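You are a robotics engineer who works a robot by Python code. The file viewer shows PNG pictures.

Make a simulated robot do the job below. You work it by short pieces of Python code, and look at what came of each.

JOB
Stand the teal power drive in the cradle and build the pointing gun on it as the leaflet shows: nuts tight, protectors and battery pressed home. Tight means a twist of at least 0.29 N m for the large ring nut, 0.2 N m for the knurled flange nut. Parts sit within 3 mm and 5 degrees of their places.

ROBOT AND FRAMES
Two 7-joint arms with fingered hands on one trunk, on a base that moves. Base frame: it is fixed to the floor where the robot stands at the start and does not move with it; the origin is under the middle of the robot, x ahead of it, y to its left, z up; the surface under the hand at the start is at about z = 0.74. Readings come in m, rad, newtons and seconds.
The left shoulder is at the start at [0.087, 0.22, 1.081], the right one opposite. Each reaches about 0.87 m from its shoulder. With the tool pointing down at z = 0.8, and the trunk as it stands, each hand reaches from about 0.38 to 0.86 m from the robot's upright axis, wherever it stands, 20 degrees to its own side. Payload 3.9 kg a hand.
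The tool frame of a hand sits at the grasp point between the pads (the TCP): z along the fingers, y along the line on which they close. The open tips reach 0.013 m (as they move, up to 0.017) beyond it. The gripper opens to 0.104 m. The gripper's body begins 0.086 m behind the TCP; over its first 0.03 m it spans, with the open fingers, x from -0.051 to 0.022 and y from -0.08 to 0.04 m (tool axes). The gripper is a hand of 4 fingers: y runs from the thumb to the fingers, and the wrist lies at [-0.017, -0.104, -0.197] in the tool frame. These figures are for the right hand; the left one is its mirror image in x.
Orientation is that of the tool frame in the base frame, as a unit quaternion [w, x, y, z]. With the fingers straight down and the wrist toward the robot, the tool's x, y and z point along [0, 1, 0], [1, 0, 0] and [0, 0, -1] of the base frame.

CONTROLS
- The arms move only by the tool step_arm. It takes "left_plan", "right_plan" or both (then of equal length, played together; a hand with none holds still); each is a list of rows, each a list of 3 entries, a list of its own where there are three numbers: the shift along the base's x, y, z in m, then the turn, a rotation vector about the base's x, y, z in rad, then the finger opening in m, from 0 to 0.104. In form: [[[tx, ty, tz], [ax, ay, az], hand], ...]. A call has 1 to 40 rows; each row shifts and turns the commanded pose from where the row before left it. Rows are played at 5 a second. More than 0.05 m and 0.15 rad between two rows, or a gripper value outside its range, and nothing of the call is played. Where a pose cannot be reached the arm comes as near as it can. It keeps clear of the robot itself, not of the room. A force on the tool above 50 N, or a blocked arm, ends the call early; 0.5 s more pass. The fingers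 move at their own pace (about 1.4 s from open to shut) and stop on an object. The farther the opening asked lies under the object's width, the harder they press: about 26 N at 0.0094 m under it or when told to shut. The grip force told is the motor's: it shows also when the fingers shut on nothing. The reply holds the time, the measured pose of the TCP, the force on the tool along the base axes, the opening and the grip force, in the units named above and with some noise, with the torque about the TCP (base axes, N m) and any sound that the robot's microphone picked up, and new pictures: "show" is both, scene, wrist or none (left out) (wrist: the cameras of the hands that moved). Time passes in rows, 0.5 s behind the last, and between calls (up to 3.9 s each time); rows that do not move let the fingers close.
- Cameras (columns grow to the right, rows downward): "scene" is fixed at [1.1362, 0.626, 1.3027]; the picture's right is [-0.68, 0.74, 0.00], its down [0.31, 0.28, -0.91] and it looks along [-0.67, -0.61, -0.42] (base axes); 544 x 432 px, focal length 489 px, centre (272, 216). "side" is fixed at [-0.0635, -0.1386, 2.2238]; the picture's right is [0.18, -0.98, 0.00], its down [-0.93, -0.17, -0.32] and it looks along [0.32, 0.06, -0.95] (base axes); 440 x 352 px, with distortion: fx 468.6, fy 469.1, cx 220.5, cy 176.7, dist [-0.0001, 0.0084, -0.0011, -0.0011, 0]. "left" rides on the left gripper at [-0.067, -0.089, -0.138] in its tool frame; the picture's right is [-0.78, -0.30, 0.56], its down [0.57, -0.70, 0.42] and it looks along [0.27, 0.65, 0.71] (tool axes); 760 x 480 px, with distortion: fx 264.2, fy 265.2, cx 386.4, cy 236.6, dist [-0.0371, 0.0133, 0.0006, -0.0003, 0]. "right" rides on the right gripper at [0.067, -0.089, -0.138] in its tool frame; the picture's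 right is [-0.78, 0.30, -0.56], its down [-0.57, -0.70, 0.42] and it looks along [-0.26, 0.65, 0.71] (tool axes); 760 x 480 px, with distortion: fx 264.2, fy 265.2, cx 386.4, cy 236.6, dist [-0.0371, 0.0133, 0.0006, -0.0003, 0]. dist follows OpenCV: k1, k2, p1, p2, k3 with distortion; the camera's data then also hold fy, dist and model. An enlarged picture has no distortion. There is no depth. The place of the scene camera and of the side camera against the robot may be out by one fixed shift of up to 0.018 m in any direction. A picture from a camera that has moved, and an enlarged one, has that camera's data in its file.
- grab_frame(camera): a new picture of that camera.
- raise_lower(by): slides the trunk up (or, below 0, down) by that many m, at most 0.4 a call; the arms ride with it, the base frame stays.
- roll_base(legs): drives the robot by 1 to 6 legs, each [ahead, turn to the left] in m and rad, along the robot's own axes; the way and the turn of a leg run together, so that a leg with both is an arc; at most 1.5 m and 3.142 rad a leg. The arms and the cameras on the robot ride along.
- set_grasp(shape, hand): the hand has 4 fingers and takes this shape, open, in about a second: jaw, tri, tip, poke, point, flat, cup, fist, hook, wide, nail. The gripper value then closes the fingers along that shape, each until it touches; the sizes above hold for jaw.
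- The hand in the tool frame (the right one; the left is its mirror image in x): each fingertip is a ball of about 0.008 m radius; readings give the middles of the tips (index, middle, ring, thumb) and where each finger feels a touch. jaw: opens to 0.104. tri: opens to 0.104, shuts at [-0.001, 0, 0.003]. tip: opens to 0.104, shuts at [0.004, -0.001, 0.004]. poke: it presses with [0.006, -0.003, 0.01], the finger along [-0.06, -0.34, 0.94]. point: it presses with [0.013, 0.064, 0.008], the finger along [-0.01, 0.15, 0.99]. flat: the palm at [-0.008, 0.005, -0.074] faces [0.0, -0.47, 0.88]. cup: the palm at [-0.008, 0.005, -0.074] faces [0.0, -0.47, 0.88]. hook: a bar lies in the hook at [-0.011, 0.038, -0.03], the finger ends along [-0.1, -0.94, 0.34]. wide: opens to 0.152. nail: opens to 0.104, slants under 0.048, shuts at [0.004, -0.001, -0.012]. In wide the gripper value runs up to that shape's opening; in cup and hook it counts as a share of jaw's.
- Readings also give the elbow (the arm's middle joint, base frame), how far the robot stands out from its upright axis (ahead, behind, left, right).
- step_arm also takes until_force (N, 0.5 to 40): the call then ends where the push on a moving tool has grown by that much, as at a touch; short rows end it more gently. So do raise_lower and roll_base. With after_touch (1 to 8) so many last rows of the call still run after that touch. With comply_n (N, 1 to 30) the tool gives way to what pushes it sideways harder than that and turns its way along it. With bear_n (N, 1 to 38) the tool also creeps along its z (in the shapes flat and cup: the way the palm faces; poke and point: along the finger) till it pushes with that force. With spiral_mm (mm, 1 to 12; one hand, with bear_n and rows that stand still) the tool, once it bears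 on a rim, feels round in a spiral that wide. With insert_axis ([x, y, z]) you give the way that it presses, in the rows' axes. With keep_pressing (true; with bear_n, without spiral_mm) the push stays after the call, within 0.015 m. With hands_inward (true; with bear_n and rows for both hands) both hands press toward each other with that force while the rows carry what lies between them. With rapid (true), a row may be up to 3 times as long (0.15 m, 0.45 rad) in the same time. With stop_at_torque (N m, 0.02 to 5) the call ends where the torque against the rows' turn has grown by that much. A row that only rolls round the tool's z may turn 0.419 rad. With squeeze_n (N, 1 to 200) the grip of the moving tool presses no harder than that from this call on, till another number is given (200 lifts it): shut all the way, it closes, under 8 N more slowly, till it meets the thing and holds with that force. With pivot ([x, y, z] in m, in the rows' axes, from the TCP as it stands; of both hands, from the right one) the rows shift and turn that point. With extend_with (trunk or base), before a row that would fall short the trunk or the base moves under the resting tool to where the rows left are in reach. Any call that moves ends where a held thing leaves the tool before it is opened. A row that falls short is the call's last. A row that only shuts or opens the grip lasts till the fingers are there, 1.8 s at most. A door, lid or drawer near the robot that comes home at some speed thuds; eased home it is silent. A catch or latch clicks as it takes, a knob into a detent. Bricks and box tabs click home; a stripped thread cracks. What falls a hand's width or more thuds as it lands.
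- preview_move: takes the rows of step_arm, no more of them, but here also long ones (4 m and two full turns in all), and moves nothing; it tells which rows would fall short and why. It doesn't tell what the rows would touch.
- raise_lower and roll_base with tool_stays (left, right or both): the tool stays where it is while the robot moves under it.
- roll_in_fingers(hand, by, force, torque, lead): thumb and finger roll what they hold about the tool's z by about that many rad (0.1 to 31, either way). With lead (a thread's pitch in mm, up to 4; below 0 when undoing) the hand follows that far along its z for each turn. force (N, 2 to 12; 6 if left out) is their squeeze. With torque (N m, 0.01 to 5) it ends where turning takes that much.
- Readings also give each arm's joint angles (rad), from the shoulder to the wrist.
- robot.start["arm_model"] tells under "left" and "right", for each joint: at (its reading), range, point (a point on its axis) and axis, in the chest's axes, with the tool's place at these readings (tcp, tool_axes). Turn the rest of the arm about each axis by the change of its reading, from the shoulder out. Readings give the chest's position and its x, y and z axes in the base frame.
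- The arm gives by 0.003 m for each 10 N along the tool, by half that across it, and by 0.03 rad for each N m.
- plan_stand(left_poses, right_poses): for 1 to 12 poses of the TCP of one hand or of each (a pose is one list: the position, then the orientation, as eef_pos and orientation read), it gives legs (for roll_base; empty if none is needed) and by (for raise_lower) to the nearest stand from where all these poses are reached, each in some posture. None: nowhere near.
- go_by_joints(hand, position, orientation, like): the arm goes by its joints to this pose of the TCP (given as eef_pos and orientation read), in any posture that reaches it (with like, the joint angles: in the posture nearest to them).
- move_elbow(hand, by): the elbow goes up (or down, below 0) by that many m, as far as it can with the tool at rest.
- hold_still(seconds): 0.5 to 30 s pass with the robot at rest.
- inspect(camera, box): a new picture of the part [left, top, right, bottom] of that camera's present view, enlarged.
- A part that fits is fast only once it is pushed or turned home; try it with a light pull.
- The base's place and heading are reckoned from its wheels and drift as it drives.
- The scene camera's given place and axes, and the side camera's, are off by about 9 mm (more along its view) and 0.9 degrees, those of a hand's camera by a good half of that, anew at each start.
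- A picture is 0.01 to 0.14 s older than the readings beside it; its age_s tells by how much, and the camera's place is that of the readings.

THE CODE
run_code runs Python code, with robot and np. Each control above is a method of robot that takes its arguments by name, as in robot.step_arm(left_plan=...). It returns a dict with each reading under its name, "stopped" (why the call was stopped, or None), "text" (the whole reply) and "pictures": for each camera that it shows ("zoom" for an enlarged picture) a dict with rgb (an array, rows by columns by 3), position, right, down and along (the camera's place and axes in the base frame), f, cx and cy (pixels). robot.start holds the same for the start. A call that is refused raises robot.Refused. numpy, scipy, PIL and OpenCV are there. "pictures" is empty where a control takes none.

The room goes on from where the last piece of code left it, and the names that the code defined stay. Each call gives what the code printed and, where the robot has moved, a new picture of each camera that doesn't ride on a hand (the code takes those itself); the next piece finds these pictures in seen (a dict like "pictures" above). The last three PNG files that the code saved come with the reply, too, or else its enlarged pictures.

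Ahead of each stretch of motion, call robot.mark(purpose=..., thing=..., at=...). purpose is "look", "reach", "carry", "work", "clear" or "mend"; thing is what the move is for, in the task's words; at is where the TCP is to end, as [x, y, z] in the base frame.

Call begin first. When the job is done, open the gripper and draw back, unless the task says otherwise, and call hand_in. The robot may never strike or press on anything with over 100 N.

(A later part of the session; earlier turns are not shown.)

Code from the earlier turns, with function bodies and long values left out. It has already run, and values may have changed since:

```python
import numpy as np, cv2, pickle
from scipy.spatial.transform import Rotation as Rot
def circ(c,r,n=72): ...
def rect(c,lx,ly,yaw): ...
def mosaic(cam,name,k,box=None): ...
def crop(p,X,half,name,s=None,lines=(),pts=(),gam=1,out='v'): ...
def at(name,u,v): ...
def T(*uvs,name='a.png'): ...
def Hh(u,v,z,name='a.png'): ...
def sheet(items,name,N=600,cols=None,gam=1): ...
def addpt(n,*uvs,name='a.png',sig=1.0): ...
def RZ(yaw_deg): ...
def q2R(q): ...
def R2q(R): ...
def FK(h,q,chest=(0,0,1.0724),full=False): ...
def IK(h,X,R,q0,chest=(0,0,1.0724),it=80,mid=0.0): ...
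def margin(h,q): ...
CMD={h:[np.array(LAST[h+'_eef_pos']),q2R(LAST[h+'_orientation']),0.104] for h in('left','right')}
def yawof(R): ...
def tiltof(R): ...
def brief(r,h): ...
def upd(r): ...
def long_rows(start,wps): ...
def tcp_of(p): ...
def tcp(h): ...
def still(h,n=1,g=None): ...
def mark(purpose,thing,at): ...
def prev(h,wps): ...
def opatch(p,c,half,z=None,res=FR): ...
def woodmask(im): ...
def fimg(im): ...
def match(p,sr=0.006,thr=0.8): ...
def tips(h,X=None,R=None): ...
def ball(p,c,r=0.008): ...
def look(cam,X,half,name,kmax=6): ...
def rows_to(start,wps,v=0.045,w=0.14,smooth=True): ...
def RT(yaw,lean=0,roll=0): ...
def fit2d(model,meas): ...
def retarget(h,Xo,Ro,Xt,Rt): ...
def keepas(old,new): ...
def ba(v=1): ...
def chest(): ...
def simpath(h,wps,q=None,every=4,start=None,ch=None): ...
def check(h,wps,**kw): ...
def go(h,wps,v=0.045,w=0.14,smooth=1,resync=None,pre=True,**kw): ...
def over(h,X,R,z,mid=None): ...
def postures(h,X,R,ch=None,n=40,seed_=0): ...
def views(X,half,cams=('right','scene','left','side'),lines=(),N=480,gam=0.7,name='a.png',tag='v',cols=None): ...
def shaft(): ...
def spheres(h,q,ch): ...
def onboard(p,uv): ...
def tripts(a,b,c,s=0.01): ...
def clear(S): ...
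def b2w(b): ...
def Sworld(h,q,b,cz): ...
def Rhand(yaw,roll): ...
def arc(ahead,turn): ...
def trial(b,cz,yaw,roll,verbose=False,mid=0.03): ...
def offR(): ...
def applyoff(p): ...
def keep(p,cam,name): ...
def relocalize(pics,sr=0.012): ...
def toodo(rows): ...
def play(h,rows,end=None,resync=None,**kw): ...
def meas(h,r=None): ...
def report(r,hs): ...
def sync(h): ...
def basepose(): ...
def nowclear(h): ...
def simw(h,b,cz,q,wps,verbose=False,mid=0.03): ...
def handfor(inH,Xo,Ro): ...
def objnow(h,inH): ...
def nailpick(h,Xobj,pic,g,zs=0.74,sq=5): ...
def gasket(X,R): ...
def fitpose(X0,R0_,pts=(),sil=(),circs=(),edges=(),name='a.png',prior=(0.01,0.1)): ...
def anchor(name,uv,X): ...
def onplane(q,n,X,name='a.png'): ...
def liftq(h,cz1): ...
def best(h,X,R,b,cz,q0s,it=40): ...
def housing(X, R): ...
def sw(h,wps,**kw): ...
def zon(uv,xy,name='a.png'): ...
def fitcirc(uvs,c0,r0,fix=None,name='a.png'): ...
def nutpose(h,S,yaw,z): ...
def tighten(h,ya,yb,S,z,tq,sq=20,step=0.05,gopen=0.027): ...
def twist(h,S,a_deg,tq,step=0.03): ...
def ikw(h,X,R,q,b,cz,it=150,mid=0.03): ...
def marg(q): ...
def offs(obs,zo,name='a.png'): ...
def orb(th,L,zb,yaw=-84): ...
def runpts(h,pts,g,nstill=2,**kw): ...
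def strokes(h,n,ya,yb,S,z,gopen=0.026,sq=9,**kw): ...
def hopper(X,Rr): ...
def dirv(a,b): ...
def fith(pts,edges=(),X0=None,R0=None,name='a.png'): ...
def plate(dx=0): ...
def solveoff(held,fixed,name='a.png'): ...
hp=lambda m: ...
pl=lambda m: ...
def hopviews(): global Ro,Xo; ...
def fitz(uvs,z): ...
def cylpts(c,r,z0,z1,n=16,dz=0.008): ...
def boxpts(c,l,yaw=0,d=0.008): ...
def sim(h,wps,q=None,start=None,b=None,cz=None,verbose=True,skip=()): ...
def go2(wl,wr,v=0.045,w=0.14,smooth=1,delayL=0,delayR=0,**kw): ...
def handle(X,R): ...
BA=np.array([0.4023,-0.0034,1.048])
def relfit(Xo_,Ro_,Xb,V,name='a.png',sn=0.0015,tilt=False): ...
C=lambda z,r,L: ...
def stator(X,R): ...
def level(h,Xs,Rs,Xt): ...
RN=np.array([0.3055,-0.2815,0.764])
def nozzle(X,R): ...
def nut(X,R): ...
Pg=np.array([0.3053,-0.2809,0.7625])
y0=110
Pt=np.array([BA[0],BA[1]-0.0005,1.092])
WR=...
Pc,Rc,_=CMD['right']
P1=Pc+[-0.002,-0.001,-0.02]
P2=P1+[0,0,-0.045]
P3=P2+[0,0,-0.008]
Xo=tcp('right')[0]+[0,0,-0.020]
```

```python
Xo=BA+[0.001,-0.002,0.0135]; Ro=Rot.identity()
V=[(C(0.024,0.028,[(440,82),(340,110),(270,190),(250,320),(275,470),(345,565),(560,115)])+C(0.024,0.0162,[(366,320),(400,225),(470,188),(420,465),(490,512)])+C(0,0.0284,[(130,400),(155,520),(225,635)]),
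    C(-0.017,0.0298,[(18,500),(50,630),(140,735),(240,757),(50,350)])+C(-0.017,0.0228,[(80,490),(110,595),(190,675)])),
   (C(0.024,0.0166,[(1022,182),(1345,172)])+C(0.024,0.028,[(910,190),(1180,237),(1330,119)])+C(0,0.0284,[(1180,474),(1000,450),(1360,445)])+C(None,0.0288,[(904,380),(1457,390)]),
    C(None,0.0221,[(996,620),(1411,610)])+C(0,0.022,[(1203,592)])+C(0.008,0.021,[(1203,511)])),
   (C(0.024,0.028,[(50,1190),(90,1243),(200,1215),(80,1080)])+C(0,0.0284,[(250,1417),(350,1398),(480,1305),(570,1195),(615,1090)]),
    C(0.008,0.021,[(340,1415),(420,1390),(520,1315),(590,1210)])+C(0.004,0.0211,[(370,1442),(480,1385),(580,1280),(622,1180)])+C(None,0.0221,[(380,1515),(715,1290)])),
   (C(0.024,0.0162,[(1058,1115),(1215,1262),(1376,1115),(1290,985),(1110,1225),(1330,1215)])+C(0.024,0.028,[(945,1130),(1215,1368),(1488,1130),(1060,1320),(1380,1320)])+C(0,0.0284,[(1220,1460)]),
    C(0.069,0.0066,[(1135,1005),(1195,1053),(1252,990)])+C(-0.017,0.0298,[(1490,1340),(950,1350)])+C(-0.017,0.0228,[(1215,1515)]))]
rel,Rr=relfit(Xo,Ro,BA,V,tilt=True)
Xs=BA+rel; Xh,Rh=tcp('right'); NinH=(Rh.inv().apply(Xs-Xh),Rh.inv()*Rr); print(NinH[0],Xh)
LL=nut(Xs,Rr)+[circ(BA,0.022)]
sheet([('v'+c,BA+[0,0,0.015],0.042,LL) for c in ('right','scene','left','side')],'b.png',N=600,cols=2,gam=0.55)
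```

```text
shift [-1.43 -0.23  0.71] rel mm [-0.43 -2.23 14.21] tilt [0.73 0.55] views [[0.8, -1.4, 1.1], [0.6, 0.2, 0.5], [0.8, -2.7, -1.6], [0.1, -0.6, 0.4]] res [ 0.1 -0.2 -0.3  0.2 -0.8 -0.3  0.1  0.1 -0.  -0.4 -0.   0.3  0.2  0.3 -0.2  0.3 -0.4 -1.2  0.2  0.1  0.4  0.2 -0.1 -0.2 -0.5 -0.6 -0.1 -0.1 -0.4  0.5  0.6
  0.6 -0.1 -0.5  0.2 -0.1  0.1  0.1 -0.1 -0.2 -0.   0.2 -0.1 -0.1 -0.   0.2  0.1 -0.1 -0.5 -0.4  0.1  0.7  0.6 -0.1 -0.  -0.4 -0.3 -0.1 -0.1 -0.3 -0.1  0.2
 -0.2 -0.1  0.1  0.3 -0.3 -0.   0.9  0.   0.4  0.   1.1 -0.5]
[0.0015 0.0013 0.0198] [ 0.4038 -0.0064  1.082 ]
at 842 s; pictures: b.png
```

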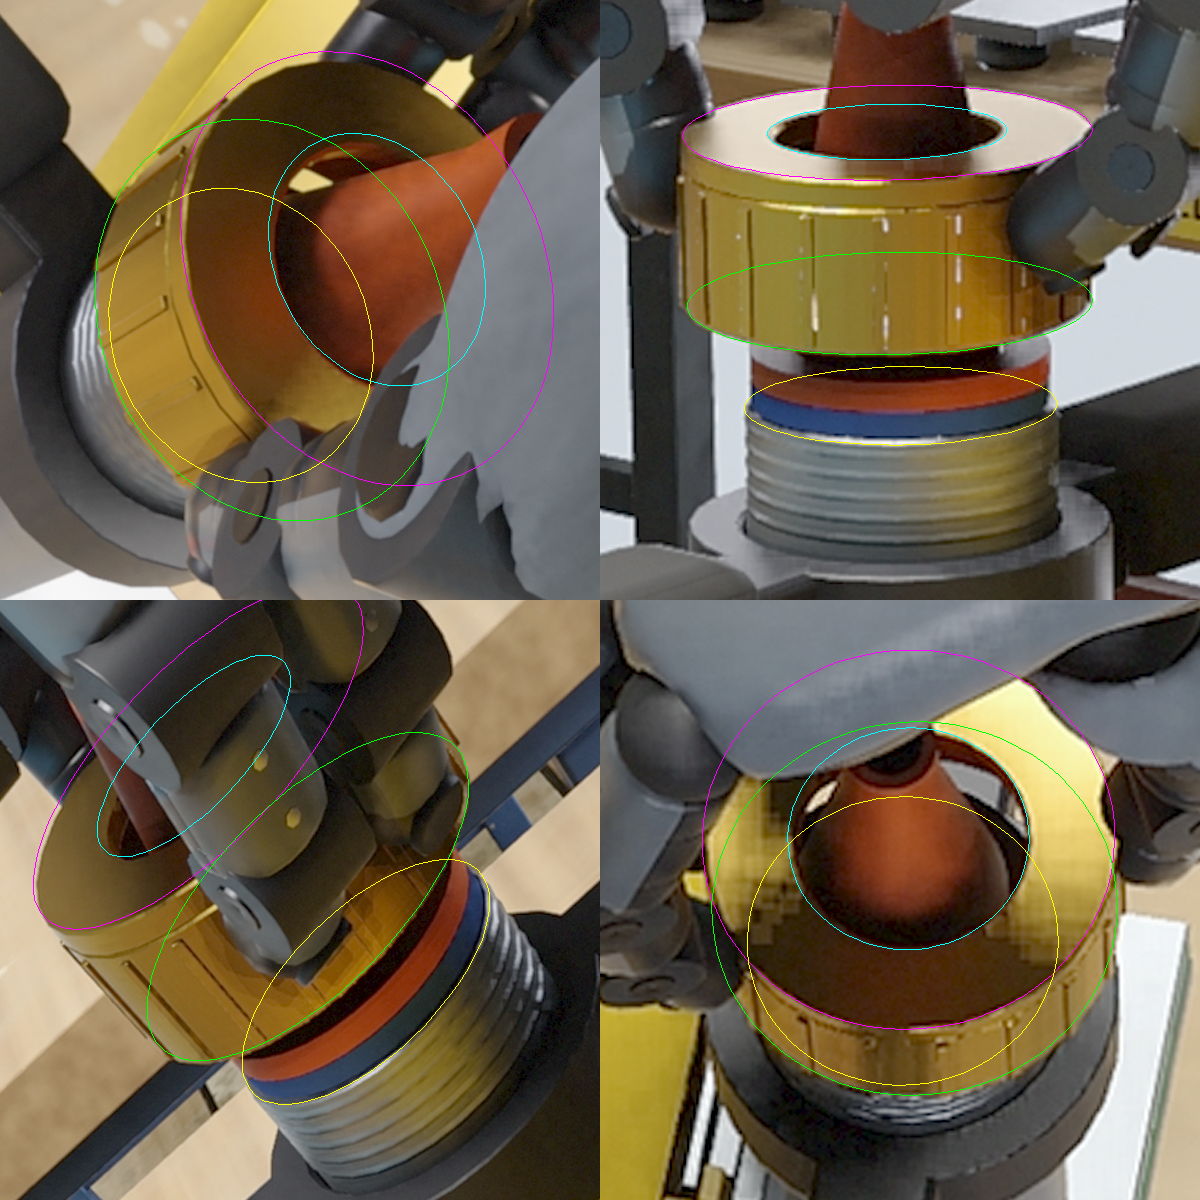

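```python
Pc,Rc,_=CMD['right']
dR=Rot.from_rotvec(np.radians([0.3,-0.4,0]))
P1=Pc+[0.0,0.0017,-0.0048]
mark('carry','large ring nut',P1)
r=go('right',[(P1,dR*Rc,0.0,0.0016)],smooth=0,pre=False,until_force=2.5)
Xo,Ro=objnow('right',NinH); print((Xo-BA)*1e3,np.degrees(Ro.apply([0,0,1])[:2]))
views(BA+[0,0,0.015],0.042,cams=('right','scene','left','side'),N=800,cols=2,gam=0.6)
```

```text
right t 843.5 pos [ 0.4032 -0.0022  1.0763] yaw 109.6 tilt [0.2 0.5] -cmd [ 2.9  1.  -2.9] F [-0.4, -0.3, -1.7] T [0.01, -0.03, -0.02] open 0.0438 grip 22.2 q [ 1.8   0.66 -1.21  1.56  2.4  -1.3  -0.93]
    right_touch: [[0.0092, 0.0247, 0.0038], [-0.0095, 0.0253, 0.004], -, [0.0001, -0.028, 0.002]]
[-0.9777  2.7733  8.8534] [0.4014 0.252 ]
at 844 s; pictures: scene, side, a.png
```

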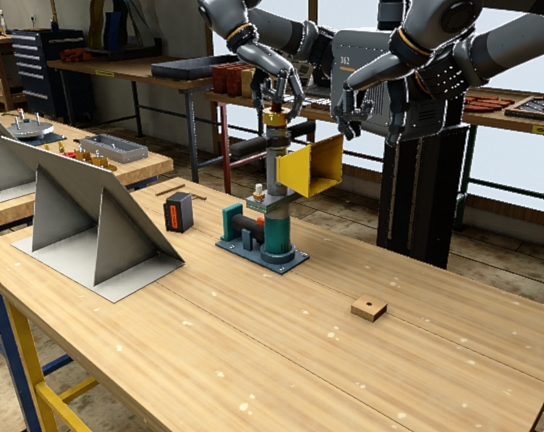

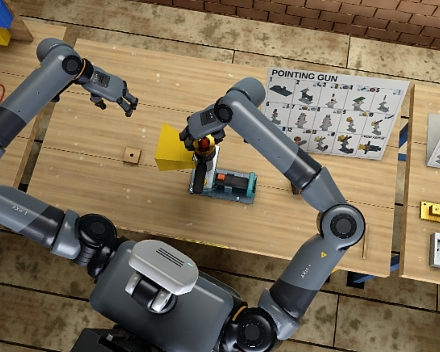

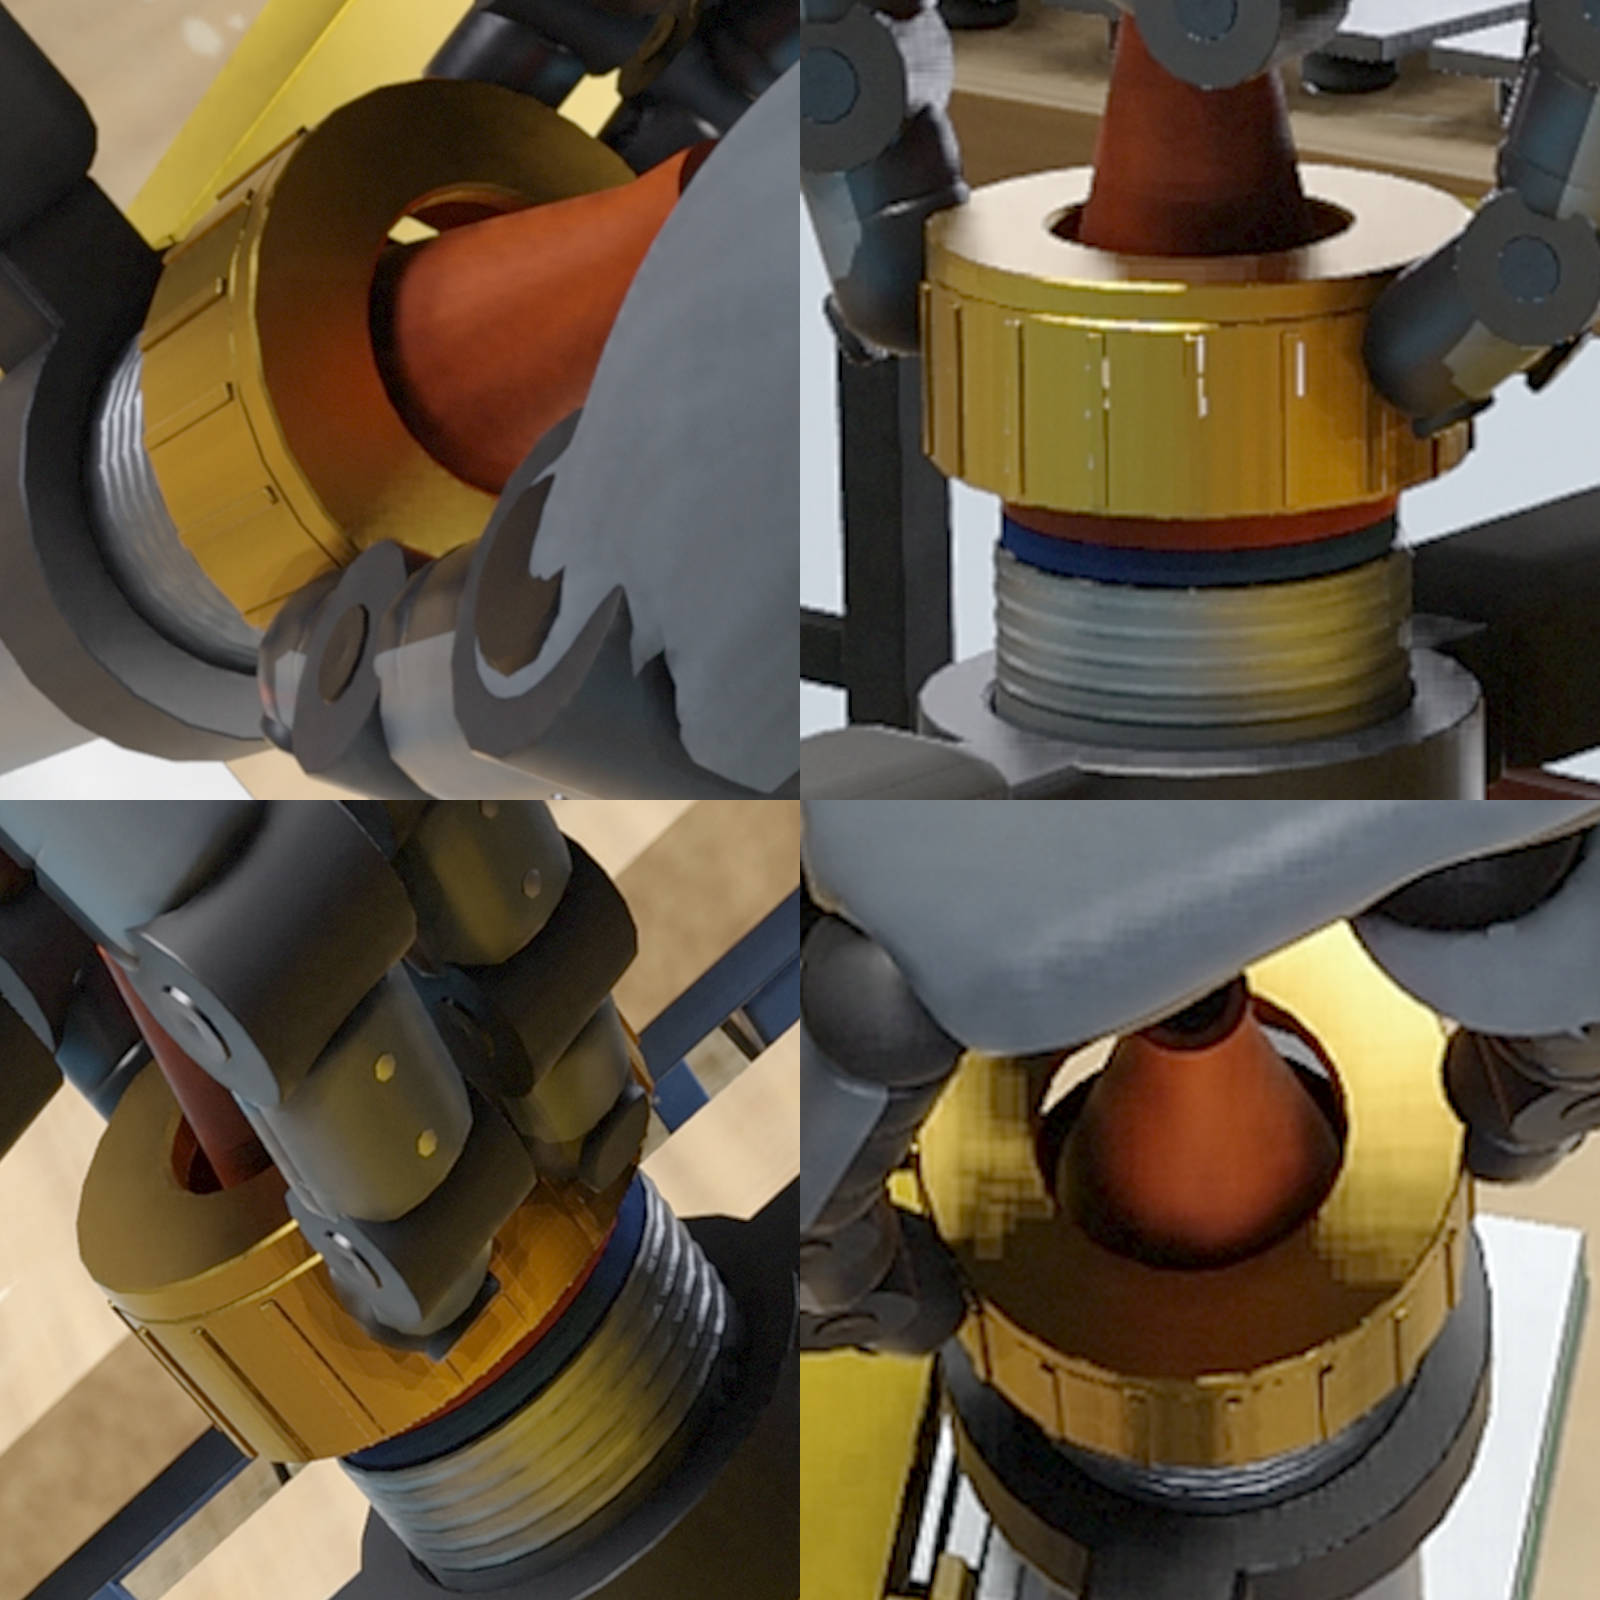

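```python
Pc,Rc,_=CMD['right']
P1=Pc+[-0.0009,-0.0002,-0.004]; P2=P1+[0,0,-0.016]
mark('carry','large ring nut',P2)
r=go('right',[(P1,Rc,0.0,0.001),(P2,Rc,0.0,0.001)],smooth=0,pre=False,until_force=4)
Xo,Ro=objnow('right',NinH); print((Xo-BA)*1e3,np.degrees(Ro.apply([0,0,1])[:2]), r.get('heard'))
views(BA+[0,0,0.01],0.042,cams=('right','scene','left','side'),N=800,cols=2,gam=0.6)
```

```text
right t 847.3 pos [ 0.4018 -0.0018  1.0648] yaw 109.6 tilt [0.2 0.4] -cmd [2.4 1.6 5.6] F [1.8, -1.1, -1.4] T [-0.01, -0.03, 0.03] open 0.0438 grip 22.1 q [ 1.78  0.66 -1.22  1.59  2.38 -1.28 -0.93]
    right_touch: [[0.0087, 0.0261, 0.0038], [-0.0091, 0.0249, 0.0038], -, [-0.0002, -0.0294, 0.0034]] | stopped in row 16 (right hand): the force on the tool changed by as much as was asked
[-2.7184  2.2898 -3.3583] [0.3746 0.3192] None
at 847 s; pictures: scene, side, a.png
```

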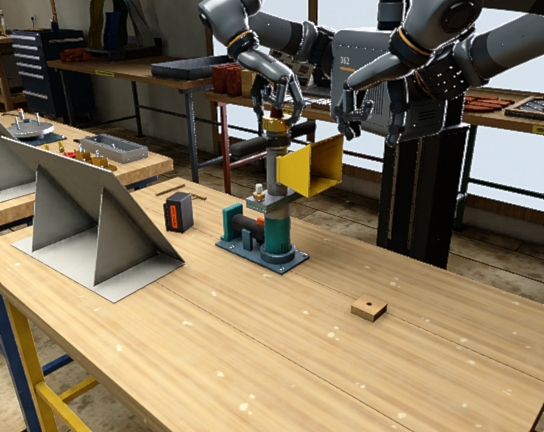

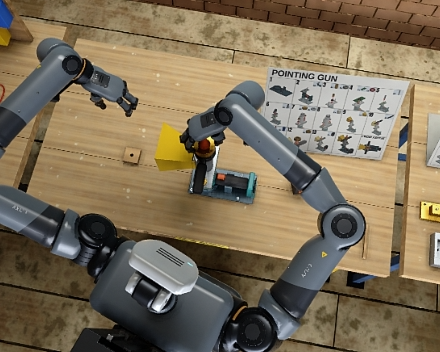

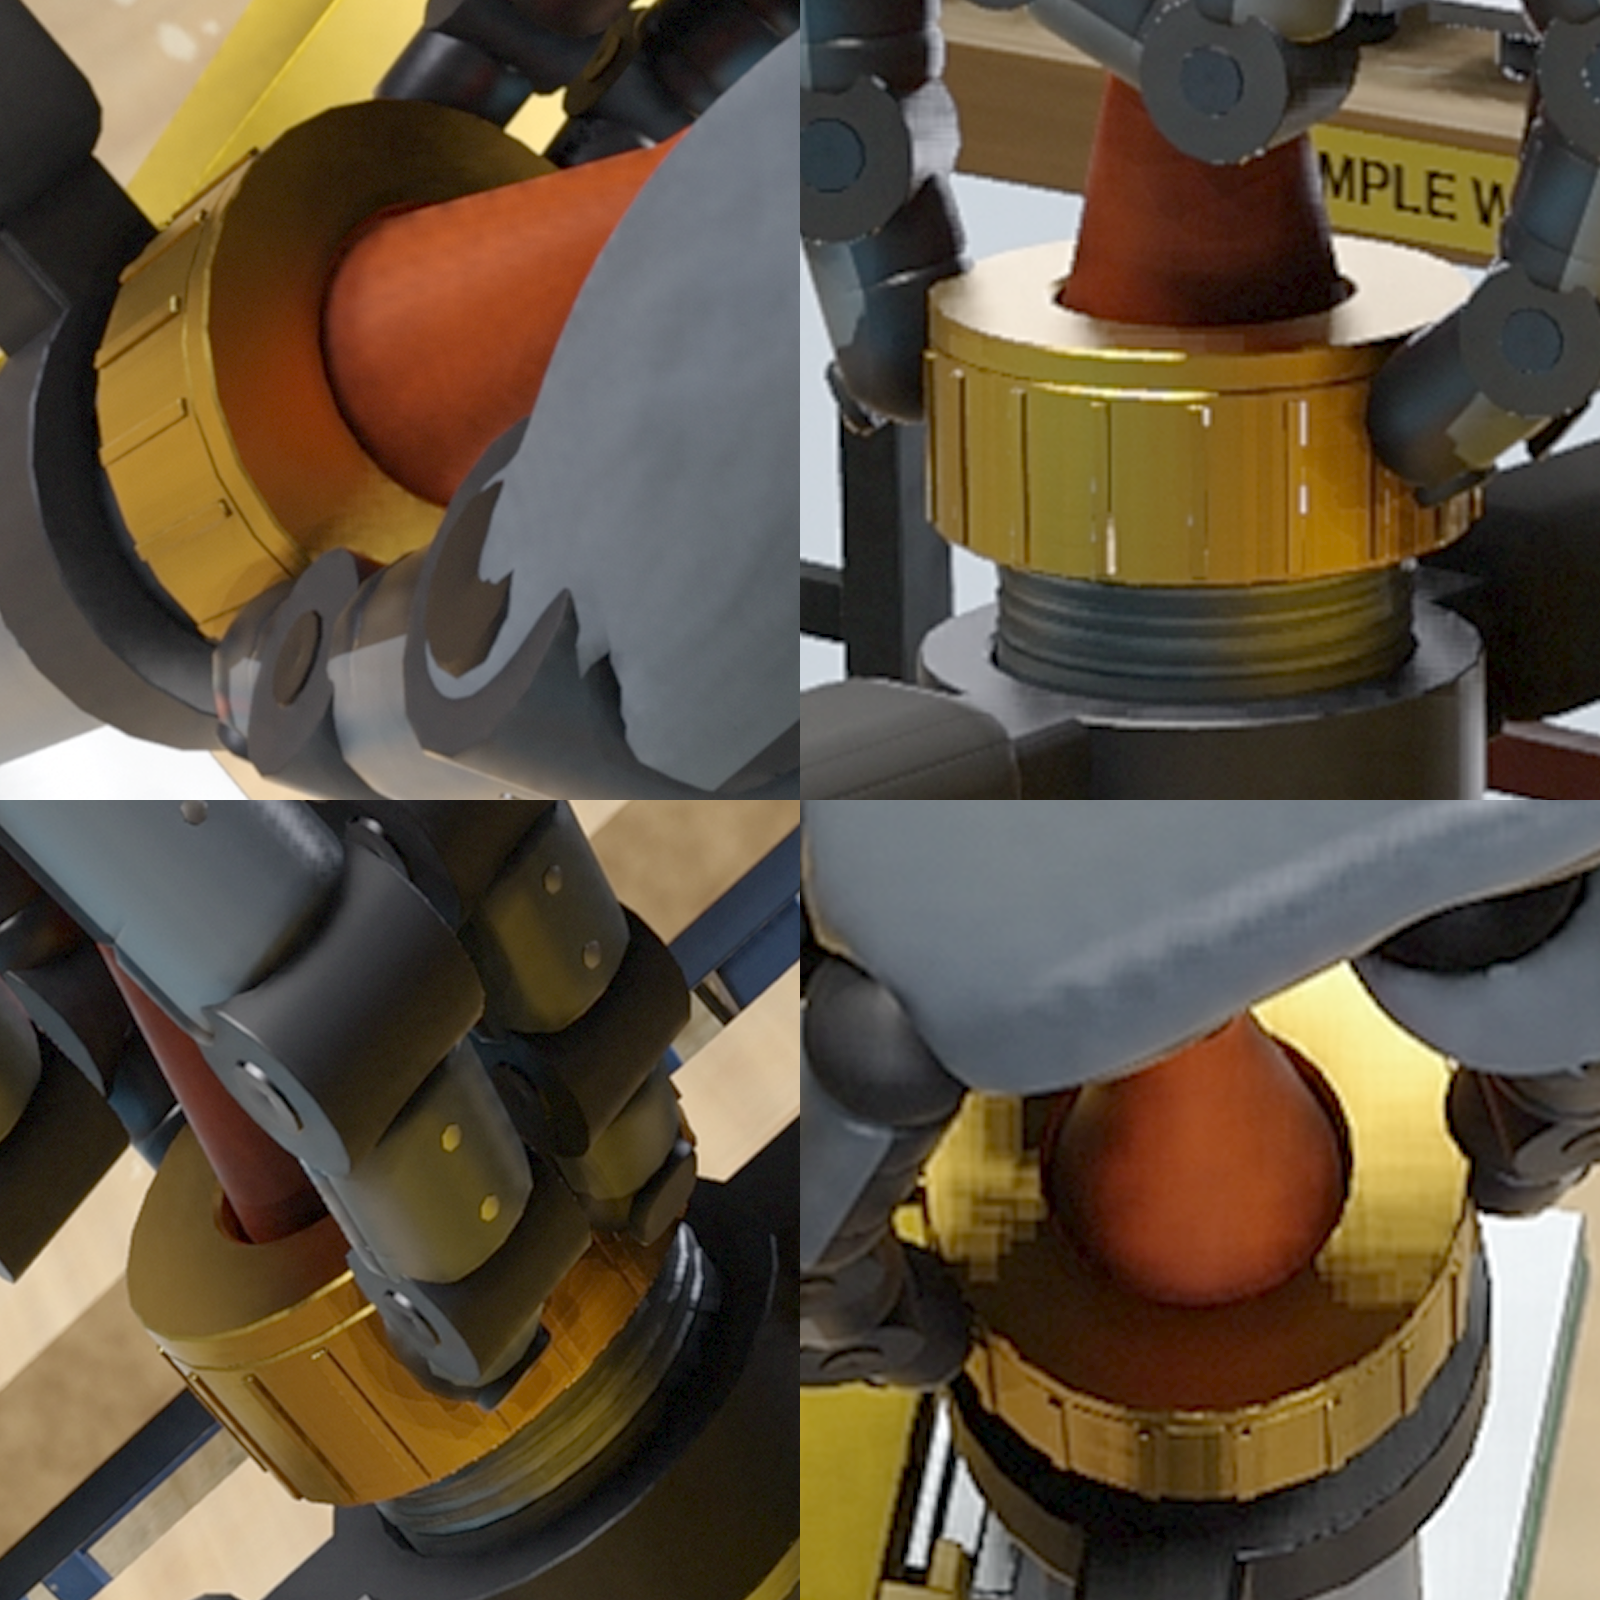

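```python
Pc,Rc,_=CMD['right']
P2=Pc+[0.0004,-0.0003,-0.008]
mark('work','large ring nut',P2)
r=go('right',[(P2,Rc,0.0,0.0007)],smooth=0,pre=False,until_force=5)
Xo,Ro=objnow('right',NinH); print((Xo-BA)*1e3,np.degrees(Ro.apply([0,0,1])[:2]), r.get('heard'))
def nutview(name='a.png',cams=('scene','side')):
    LL=[circ(BA+[0,0,dz],0.0284)[0:19] for dz in (-0.004,-0.006,-0.008,-0.010,-0.012)]
    views(BA+[0,0,0.0],0.042,cams=cams,lines=LL,N=800,cols=2,gam=0.6,name=name)
nutview()
```

```text
right t 848.8 pos [ 0.4017 -0.0017  1.0648] yaw 109.6 tilt [0.2 0.4] -cmd [-0.5  0.4  8. ] F [1.5, -0.9, -0.9] T [0.01, 0.02, 0.02] open 0.0438 grip 21.8 q [ 1.78  0.66 -1.21  1.59  2.37 -1.28 -0.93]
    right_touch: [[0.0091, 0.0259, 0.0036], [-0.0098, 0.025, 0.0038], -, [-0.0003, -0.0291, 0.0026]] | stopped in row 5 (right hand): the force on the tool changed by as much as was asked
[-2.8143  2.4255 -3.4015] [0.3771 0.3414] None
at 849 s; pictures: scene, side, a.png
```

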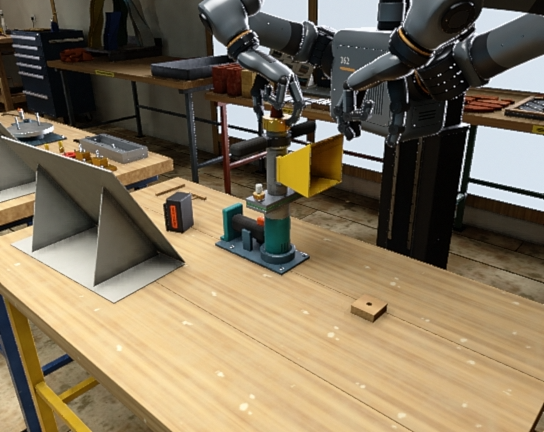

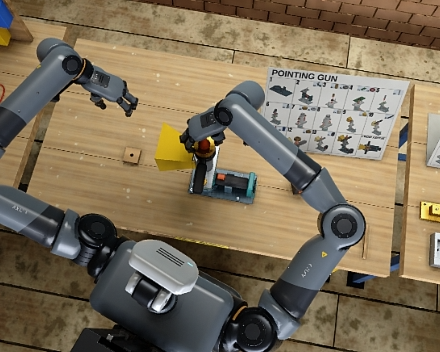

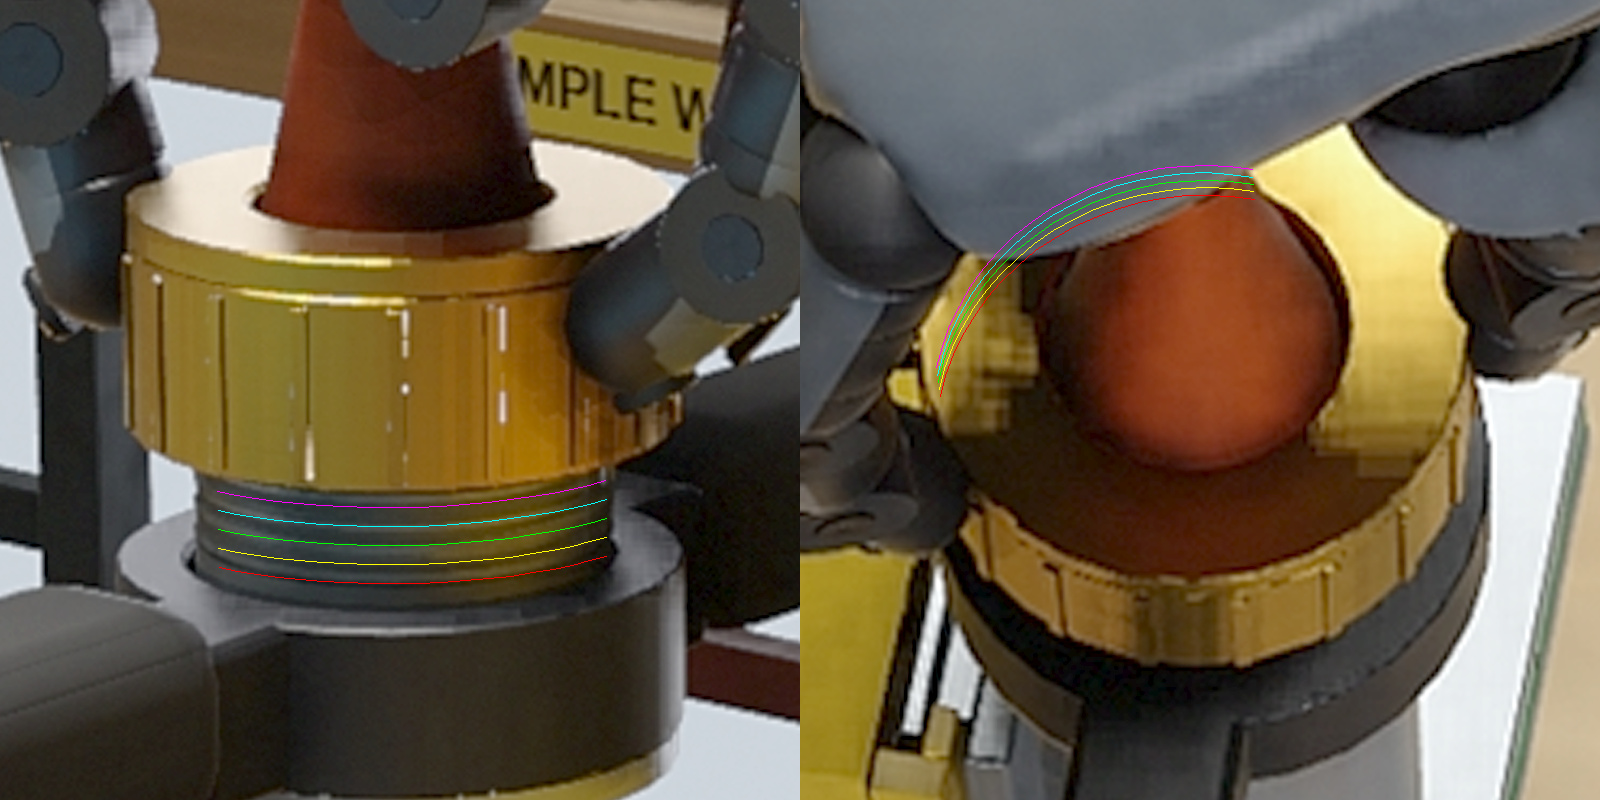

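```python
PV=np.array([0,-0.001,0])
def turnrows(h,deg,step=0.14,dz=0.0,g=0.0,dxy=(0,0)):
    P,R,_=CMD[h]; S=P+R.apply(PV); n=max(1,int(np.ceil(abs(np.radians(deg))/step))); rows=[]; p=P.copy()
    for i in range(1,n+1):
        Ri=Rot.from_euler('z',deg*i/n,degrees=True)*R; pi=S-Ri.apply(PV)+np.array([dxy[0],dxy[1],dz])*i/n
        rows.append([(pi-p).tolist(),[0,0,float(np.radians(deg)/n)],g]); p=pi
    return rows
mark('work','large ring nut',CMD['right'][0])
r=play('right',turnrows('right',-60,0.12,dxy=(0.0003,-0.0003)),bear_n=3,stop_at_torque=0.25)
print(r.get('heard'))
nutview()
```

```text
right t 851.0 pos [ 0.4014 -0.0027  1.0644] yaw 49.7 tilt [ 0.6 -0. ] -cmd [-1.5 -0.5 -0.4] F [2.0, -1.6, 0.5] T [0.01, -0.04, 0.04] open 0.0438 grip 22.2 q [ 2.11  0.92 -1.61  2.1   1.81 -0.68  0.48]
    right_touch: [[0.0084, 0.0245, 0.0042], [-0.0085, 0.0254, 0.0045], -, [0.0014, -0.0296, 0.0029]]
None
at 851 s; pictures: scene, side, a.png
```

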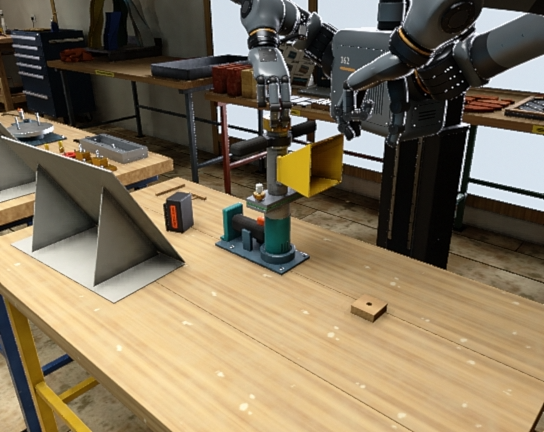

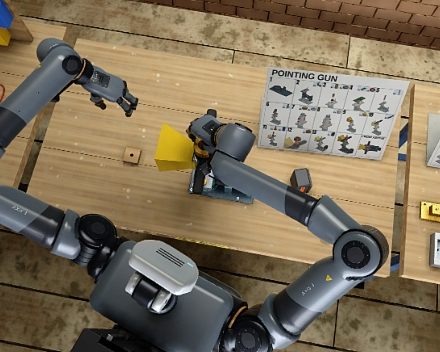

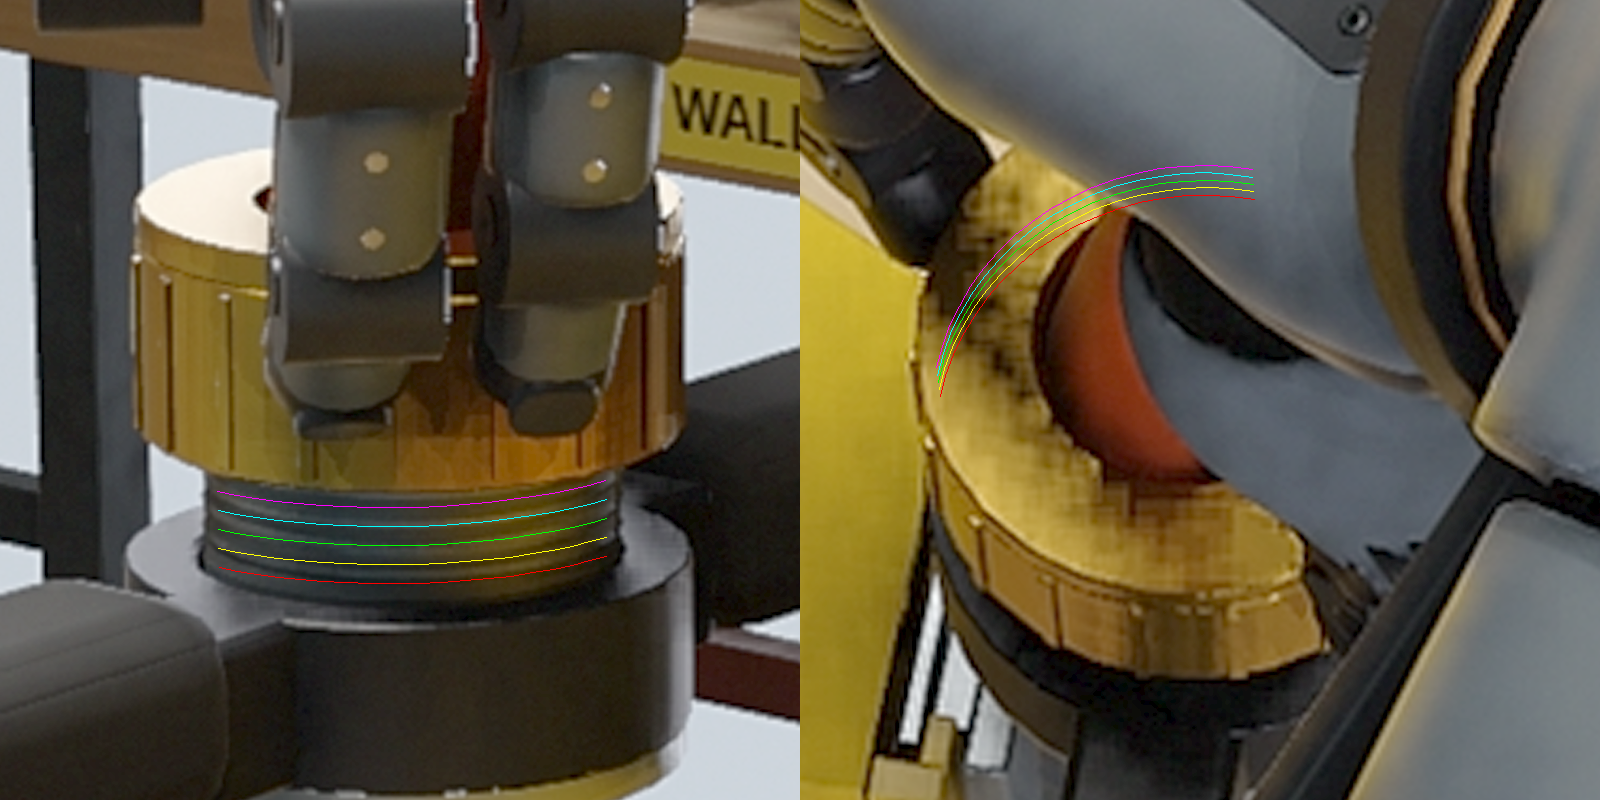

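```python
r=play('right',turnrows('right',-62,0.12,dxy=(0.0013,-0.0009)),bear_n=3,stop_at_torque=0.25)
print(r.get('heard'), r['right_elbow'])
nutview(cams=('scene','left'))
```

```text
right t 853.4 pos [ 0.4032 -0.0038  1.0634] yaw -12.3 tilt [ 0.  -0.5] -cmd [ 0.2  0.7 -0.9] F [0.0, -0.1, -0.3] T [-0.01, -0.08, 0.06] open 0.043 grip 21.9 q [ 2.38  0.7  -1.74  2.12  1.57 -1.13  1.84]
    right_touch: [[0.0092, 0.0262, 0.0046], [-0.0091, 0.025, 0.0037], -, [-0.0001, -0.0289, 0.003]]
None [0.1398, -0.2908, 1.3725]
at 853 s; pictures: scene, side, a.png
```

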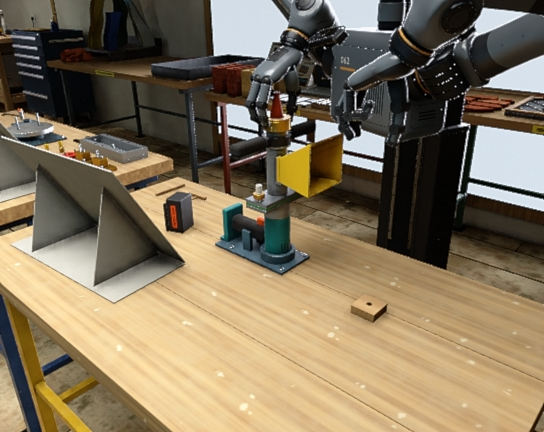

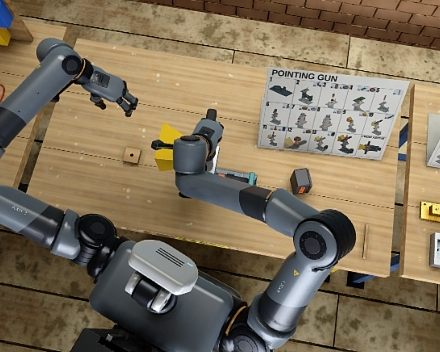

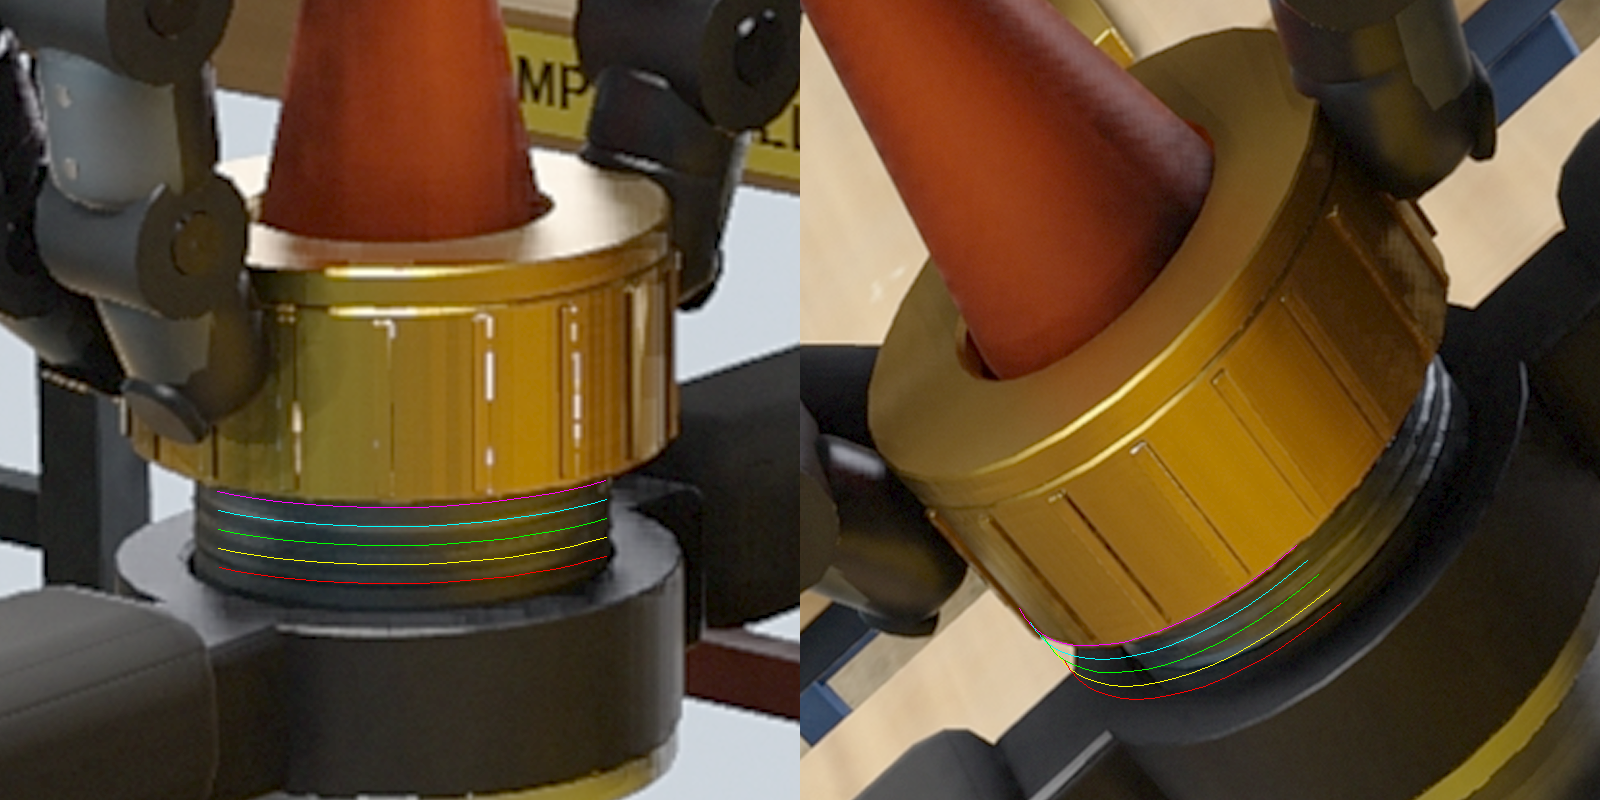

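```python
SA=np.array([0.4024,-0.0036]); NL=[]
def backstroke(deg,fix=np.zeros(3),lev=None,sq=16,gopen=0.068):
    P,R,_=CMD['right']; n=int(np.ceil(np.radians(deg)/0.3))
    rows=[[[0,0,0],[0,0,0],gopen]]
    if np.linalg.norm(fix)>0 or lev is not None: rows.append([list(map(float,fix)),[0,0,0] if lev is None else lev.as_rotvec().tolist(),gopen])
    rows+=[[[0,0,0],[0,0,float(np.radians(deg)/n)],gopen]]*n+[[[0,0,0],[0,0,0],gopen]]+[[[0,0,0],[0,0,0],0.0]]
    S=P+R.apply(PV)+fix; R1=Rot.from_euler('z',deg,degrees=True)*(R if lev is None else lev*R)
    return play('right',rows,end=[S-R1.apply(PV),R1,0.0],resync=False,pivot=offR().inv().apply(R.apply(PV)).tolist(),squeeze_n=sq)
def ideal():
    X,R=tcp('right'); X=(X+meas('right')[0])/2; return ((X+R.apply(PV))[:2]-SA)*1e3
P,R,_=CMD['right']; a=-R.apply([0,0,1]); v=np.cross(a,[0,0,1]); lev=Rot.from_rotvec(v)
mark('work','large ring nut',[SA[0],SA[1],1.064])
r=backstroke(124,np.array([0,0,0.0012]),lev); print('off',ideal())
nutview(cams=('scene','left'))
```

```text
right t 858.3 pos [ 0.4016 -0.002   1.0644] yaw 111.9 tilt [-0.1  0.4] -cmd [-0.3  0.7 -0.2] F [-0.8, 1.0, 0.8] T [0.03, -0.03, 0.03] open 0.047 grip 16.3 q [ 1.73  0.63 -1.16  1.56  2.34 -1.34 -0.94]
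    right_mean force: [-0.24, 0.07, -0.02] | right_touch: [[0.0076, 0.0267, 0.0046], [-0.0095, 0.026, 0.0044], -, [0.0, -0.0276, 0.0028]]
off [-0.4623  0.6977]
at 858 s; pictures: scene, side, a.png
```

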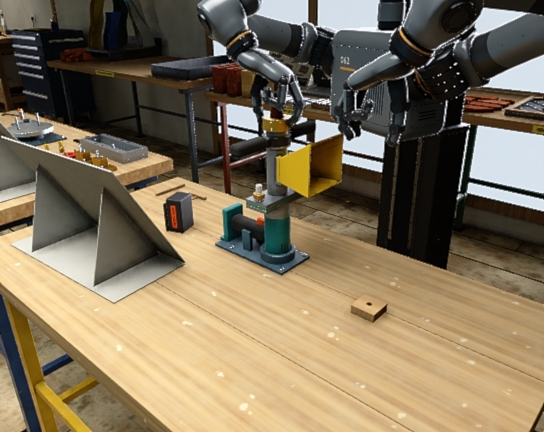

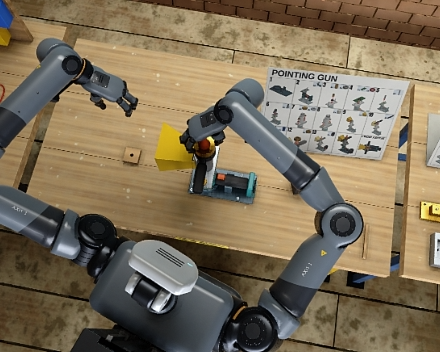

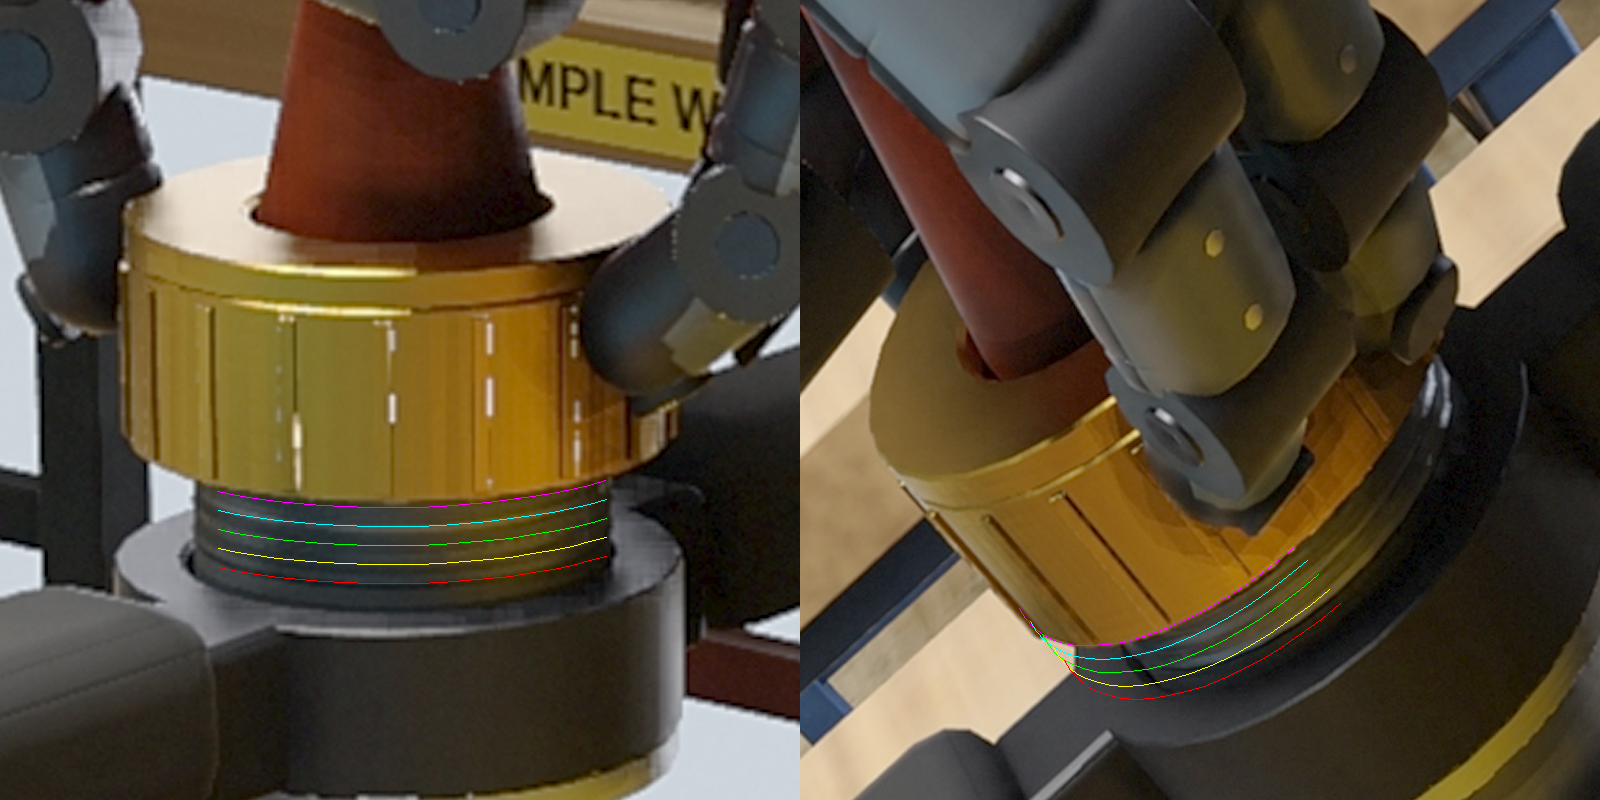

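```python
def fwd(deg,pitch=0.0028,tq=0.2):
    r=play('right',turnrows('right',-deg,0.145,dz=-pitch*deg/360),stop_at_torque=tq); print('   off',ideal().round(1),r.get('heard')); return r
mark('work','large ring nut',[SA[0],SA[1],1.062])
r=fwd(124)
if not r['stopped']:
    r=backstroke(124); r=fwd(124)
nutview(cams=('scene','left'))
```

```text
right t 861.8 pos [ 0.4025 -0.0032  1.0628] yaw -12.5 tilt [0.2 0.2] -cmd [-0.7  0.7 -0.9] F [-0.2, 1.5, 0.3] T [0.03, -0.08, 0.06] open 0.0466 grip 15.7 q [ 2.41  0.69 -1.77  2.13  1.58 -1.08  1.85]
    right_touch: [[0.0087, 0.027, 0.0039], [-0.0098, 0.0262, 0.0032], -, [0.001, -0.0279, 0.0028]]
   off [-0.8  0.7] None
right t 866.6 pos [ 0.4018 -0.0021  1.0623] yaw 111.6 tilt [-0.1  0.4] -cmd [-0.1  0.6 -1.4] F [-1.2, -0.9, -0.3] T [0.02, 0.04, 0.03] open 0.0471 grip 16.2 q [ 1.74  0.63 -1.17  1.57  2.35 -1.33 -0.94]
    right_mean force: [-0.25, -0.25, -0.05] | right_touch: [[0.0077, 0.0263, 0.0044], [-0.0087, 0.0261, 0.0042], -, [0.0001, -0.0288, 0.0031]]
right t 870.0 pos [ 0.4025 -0.0018  1.0612] yaw -12.6 tilt [0.4 0.5] -cmd [-0.7  2.  -1.5] F [2.7, 2.0, 0.6] T [-0.04, -0.04, 0.01] open 0.0468 grip 16.2 q [ 2.44  0.69 -1.8   2.13  1.59 -1.05  1.86]
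    right_touch: [[0.0071, 0.0259, 0.0037], [-0.0092, 0.026, 0.0043], -, [0.0009, -0.0292, 0.0031]]
   off [-0.9  2. ] None
at 870 s; pictures: scene, side, a.png
```

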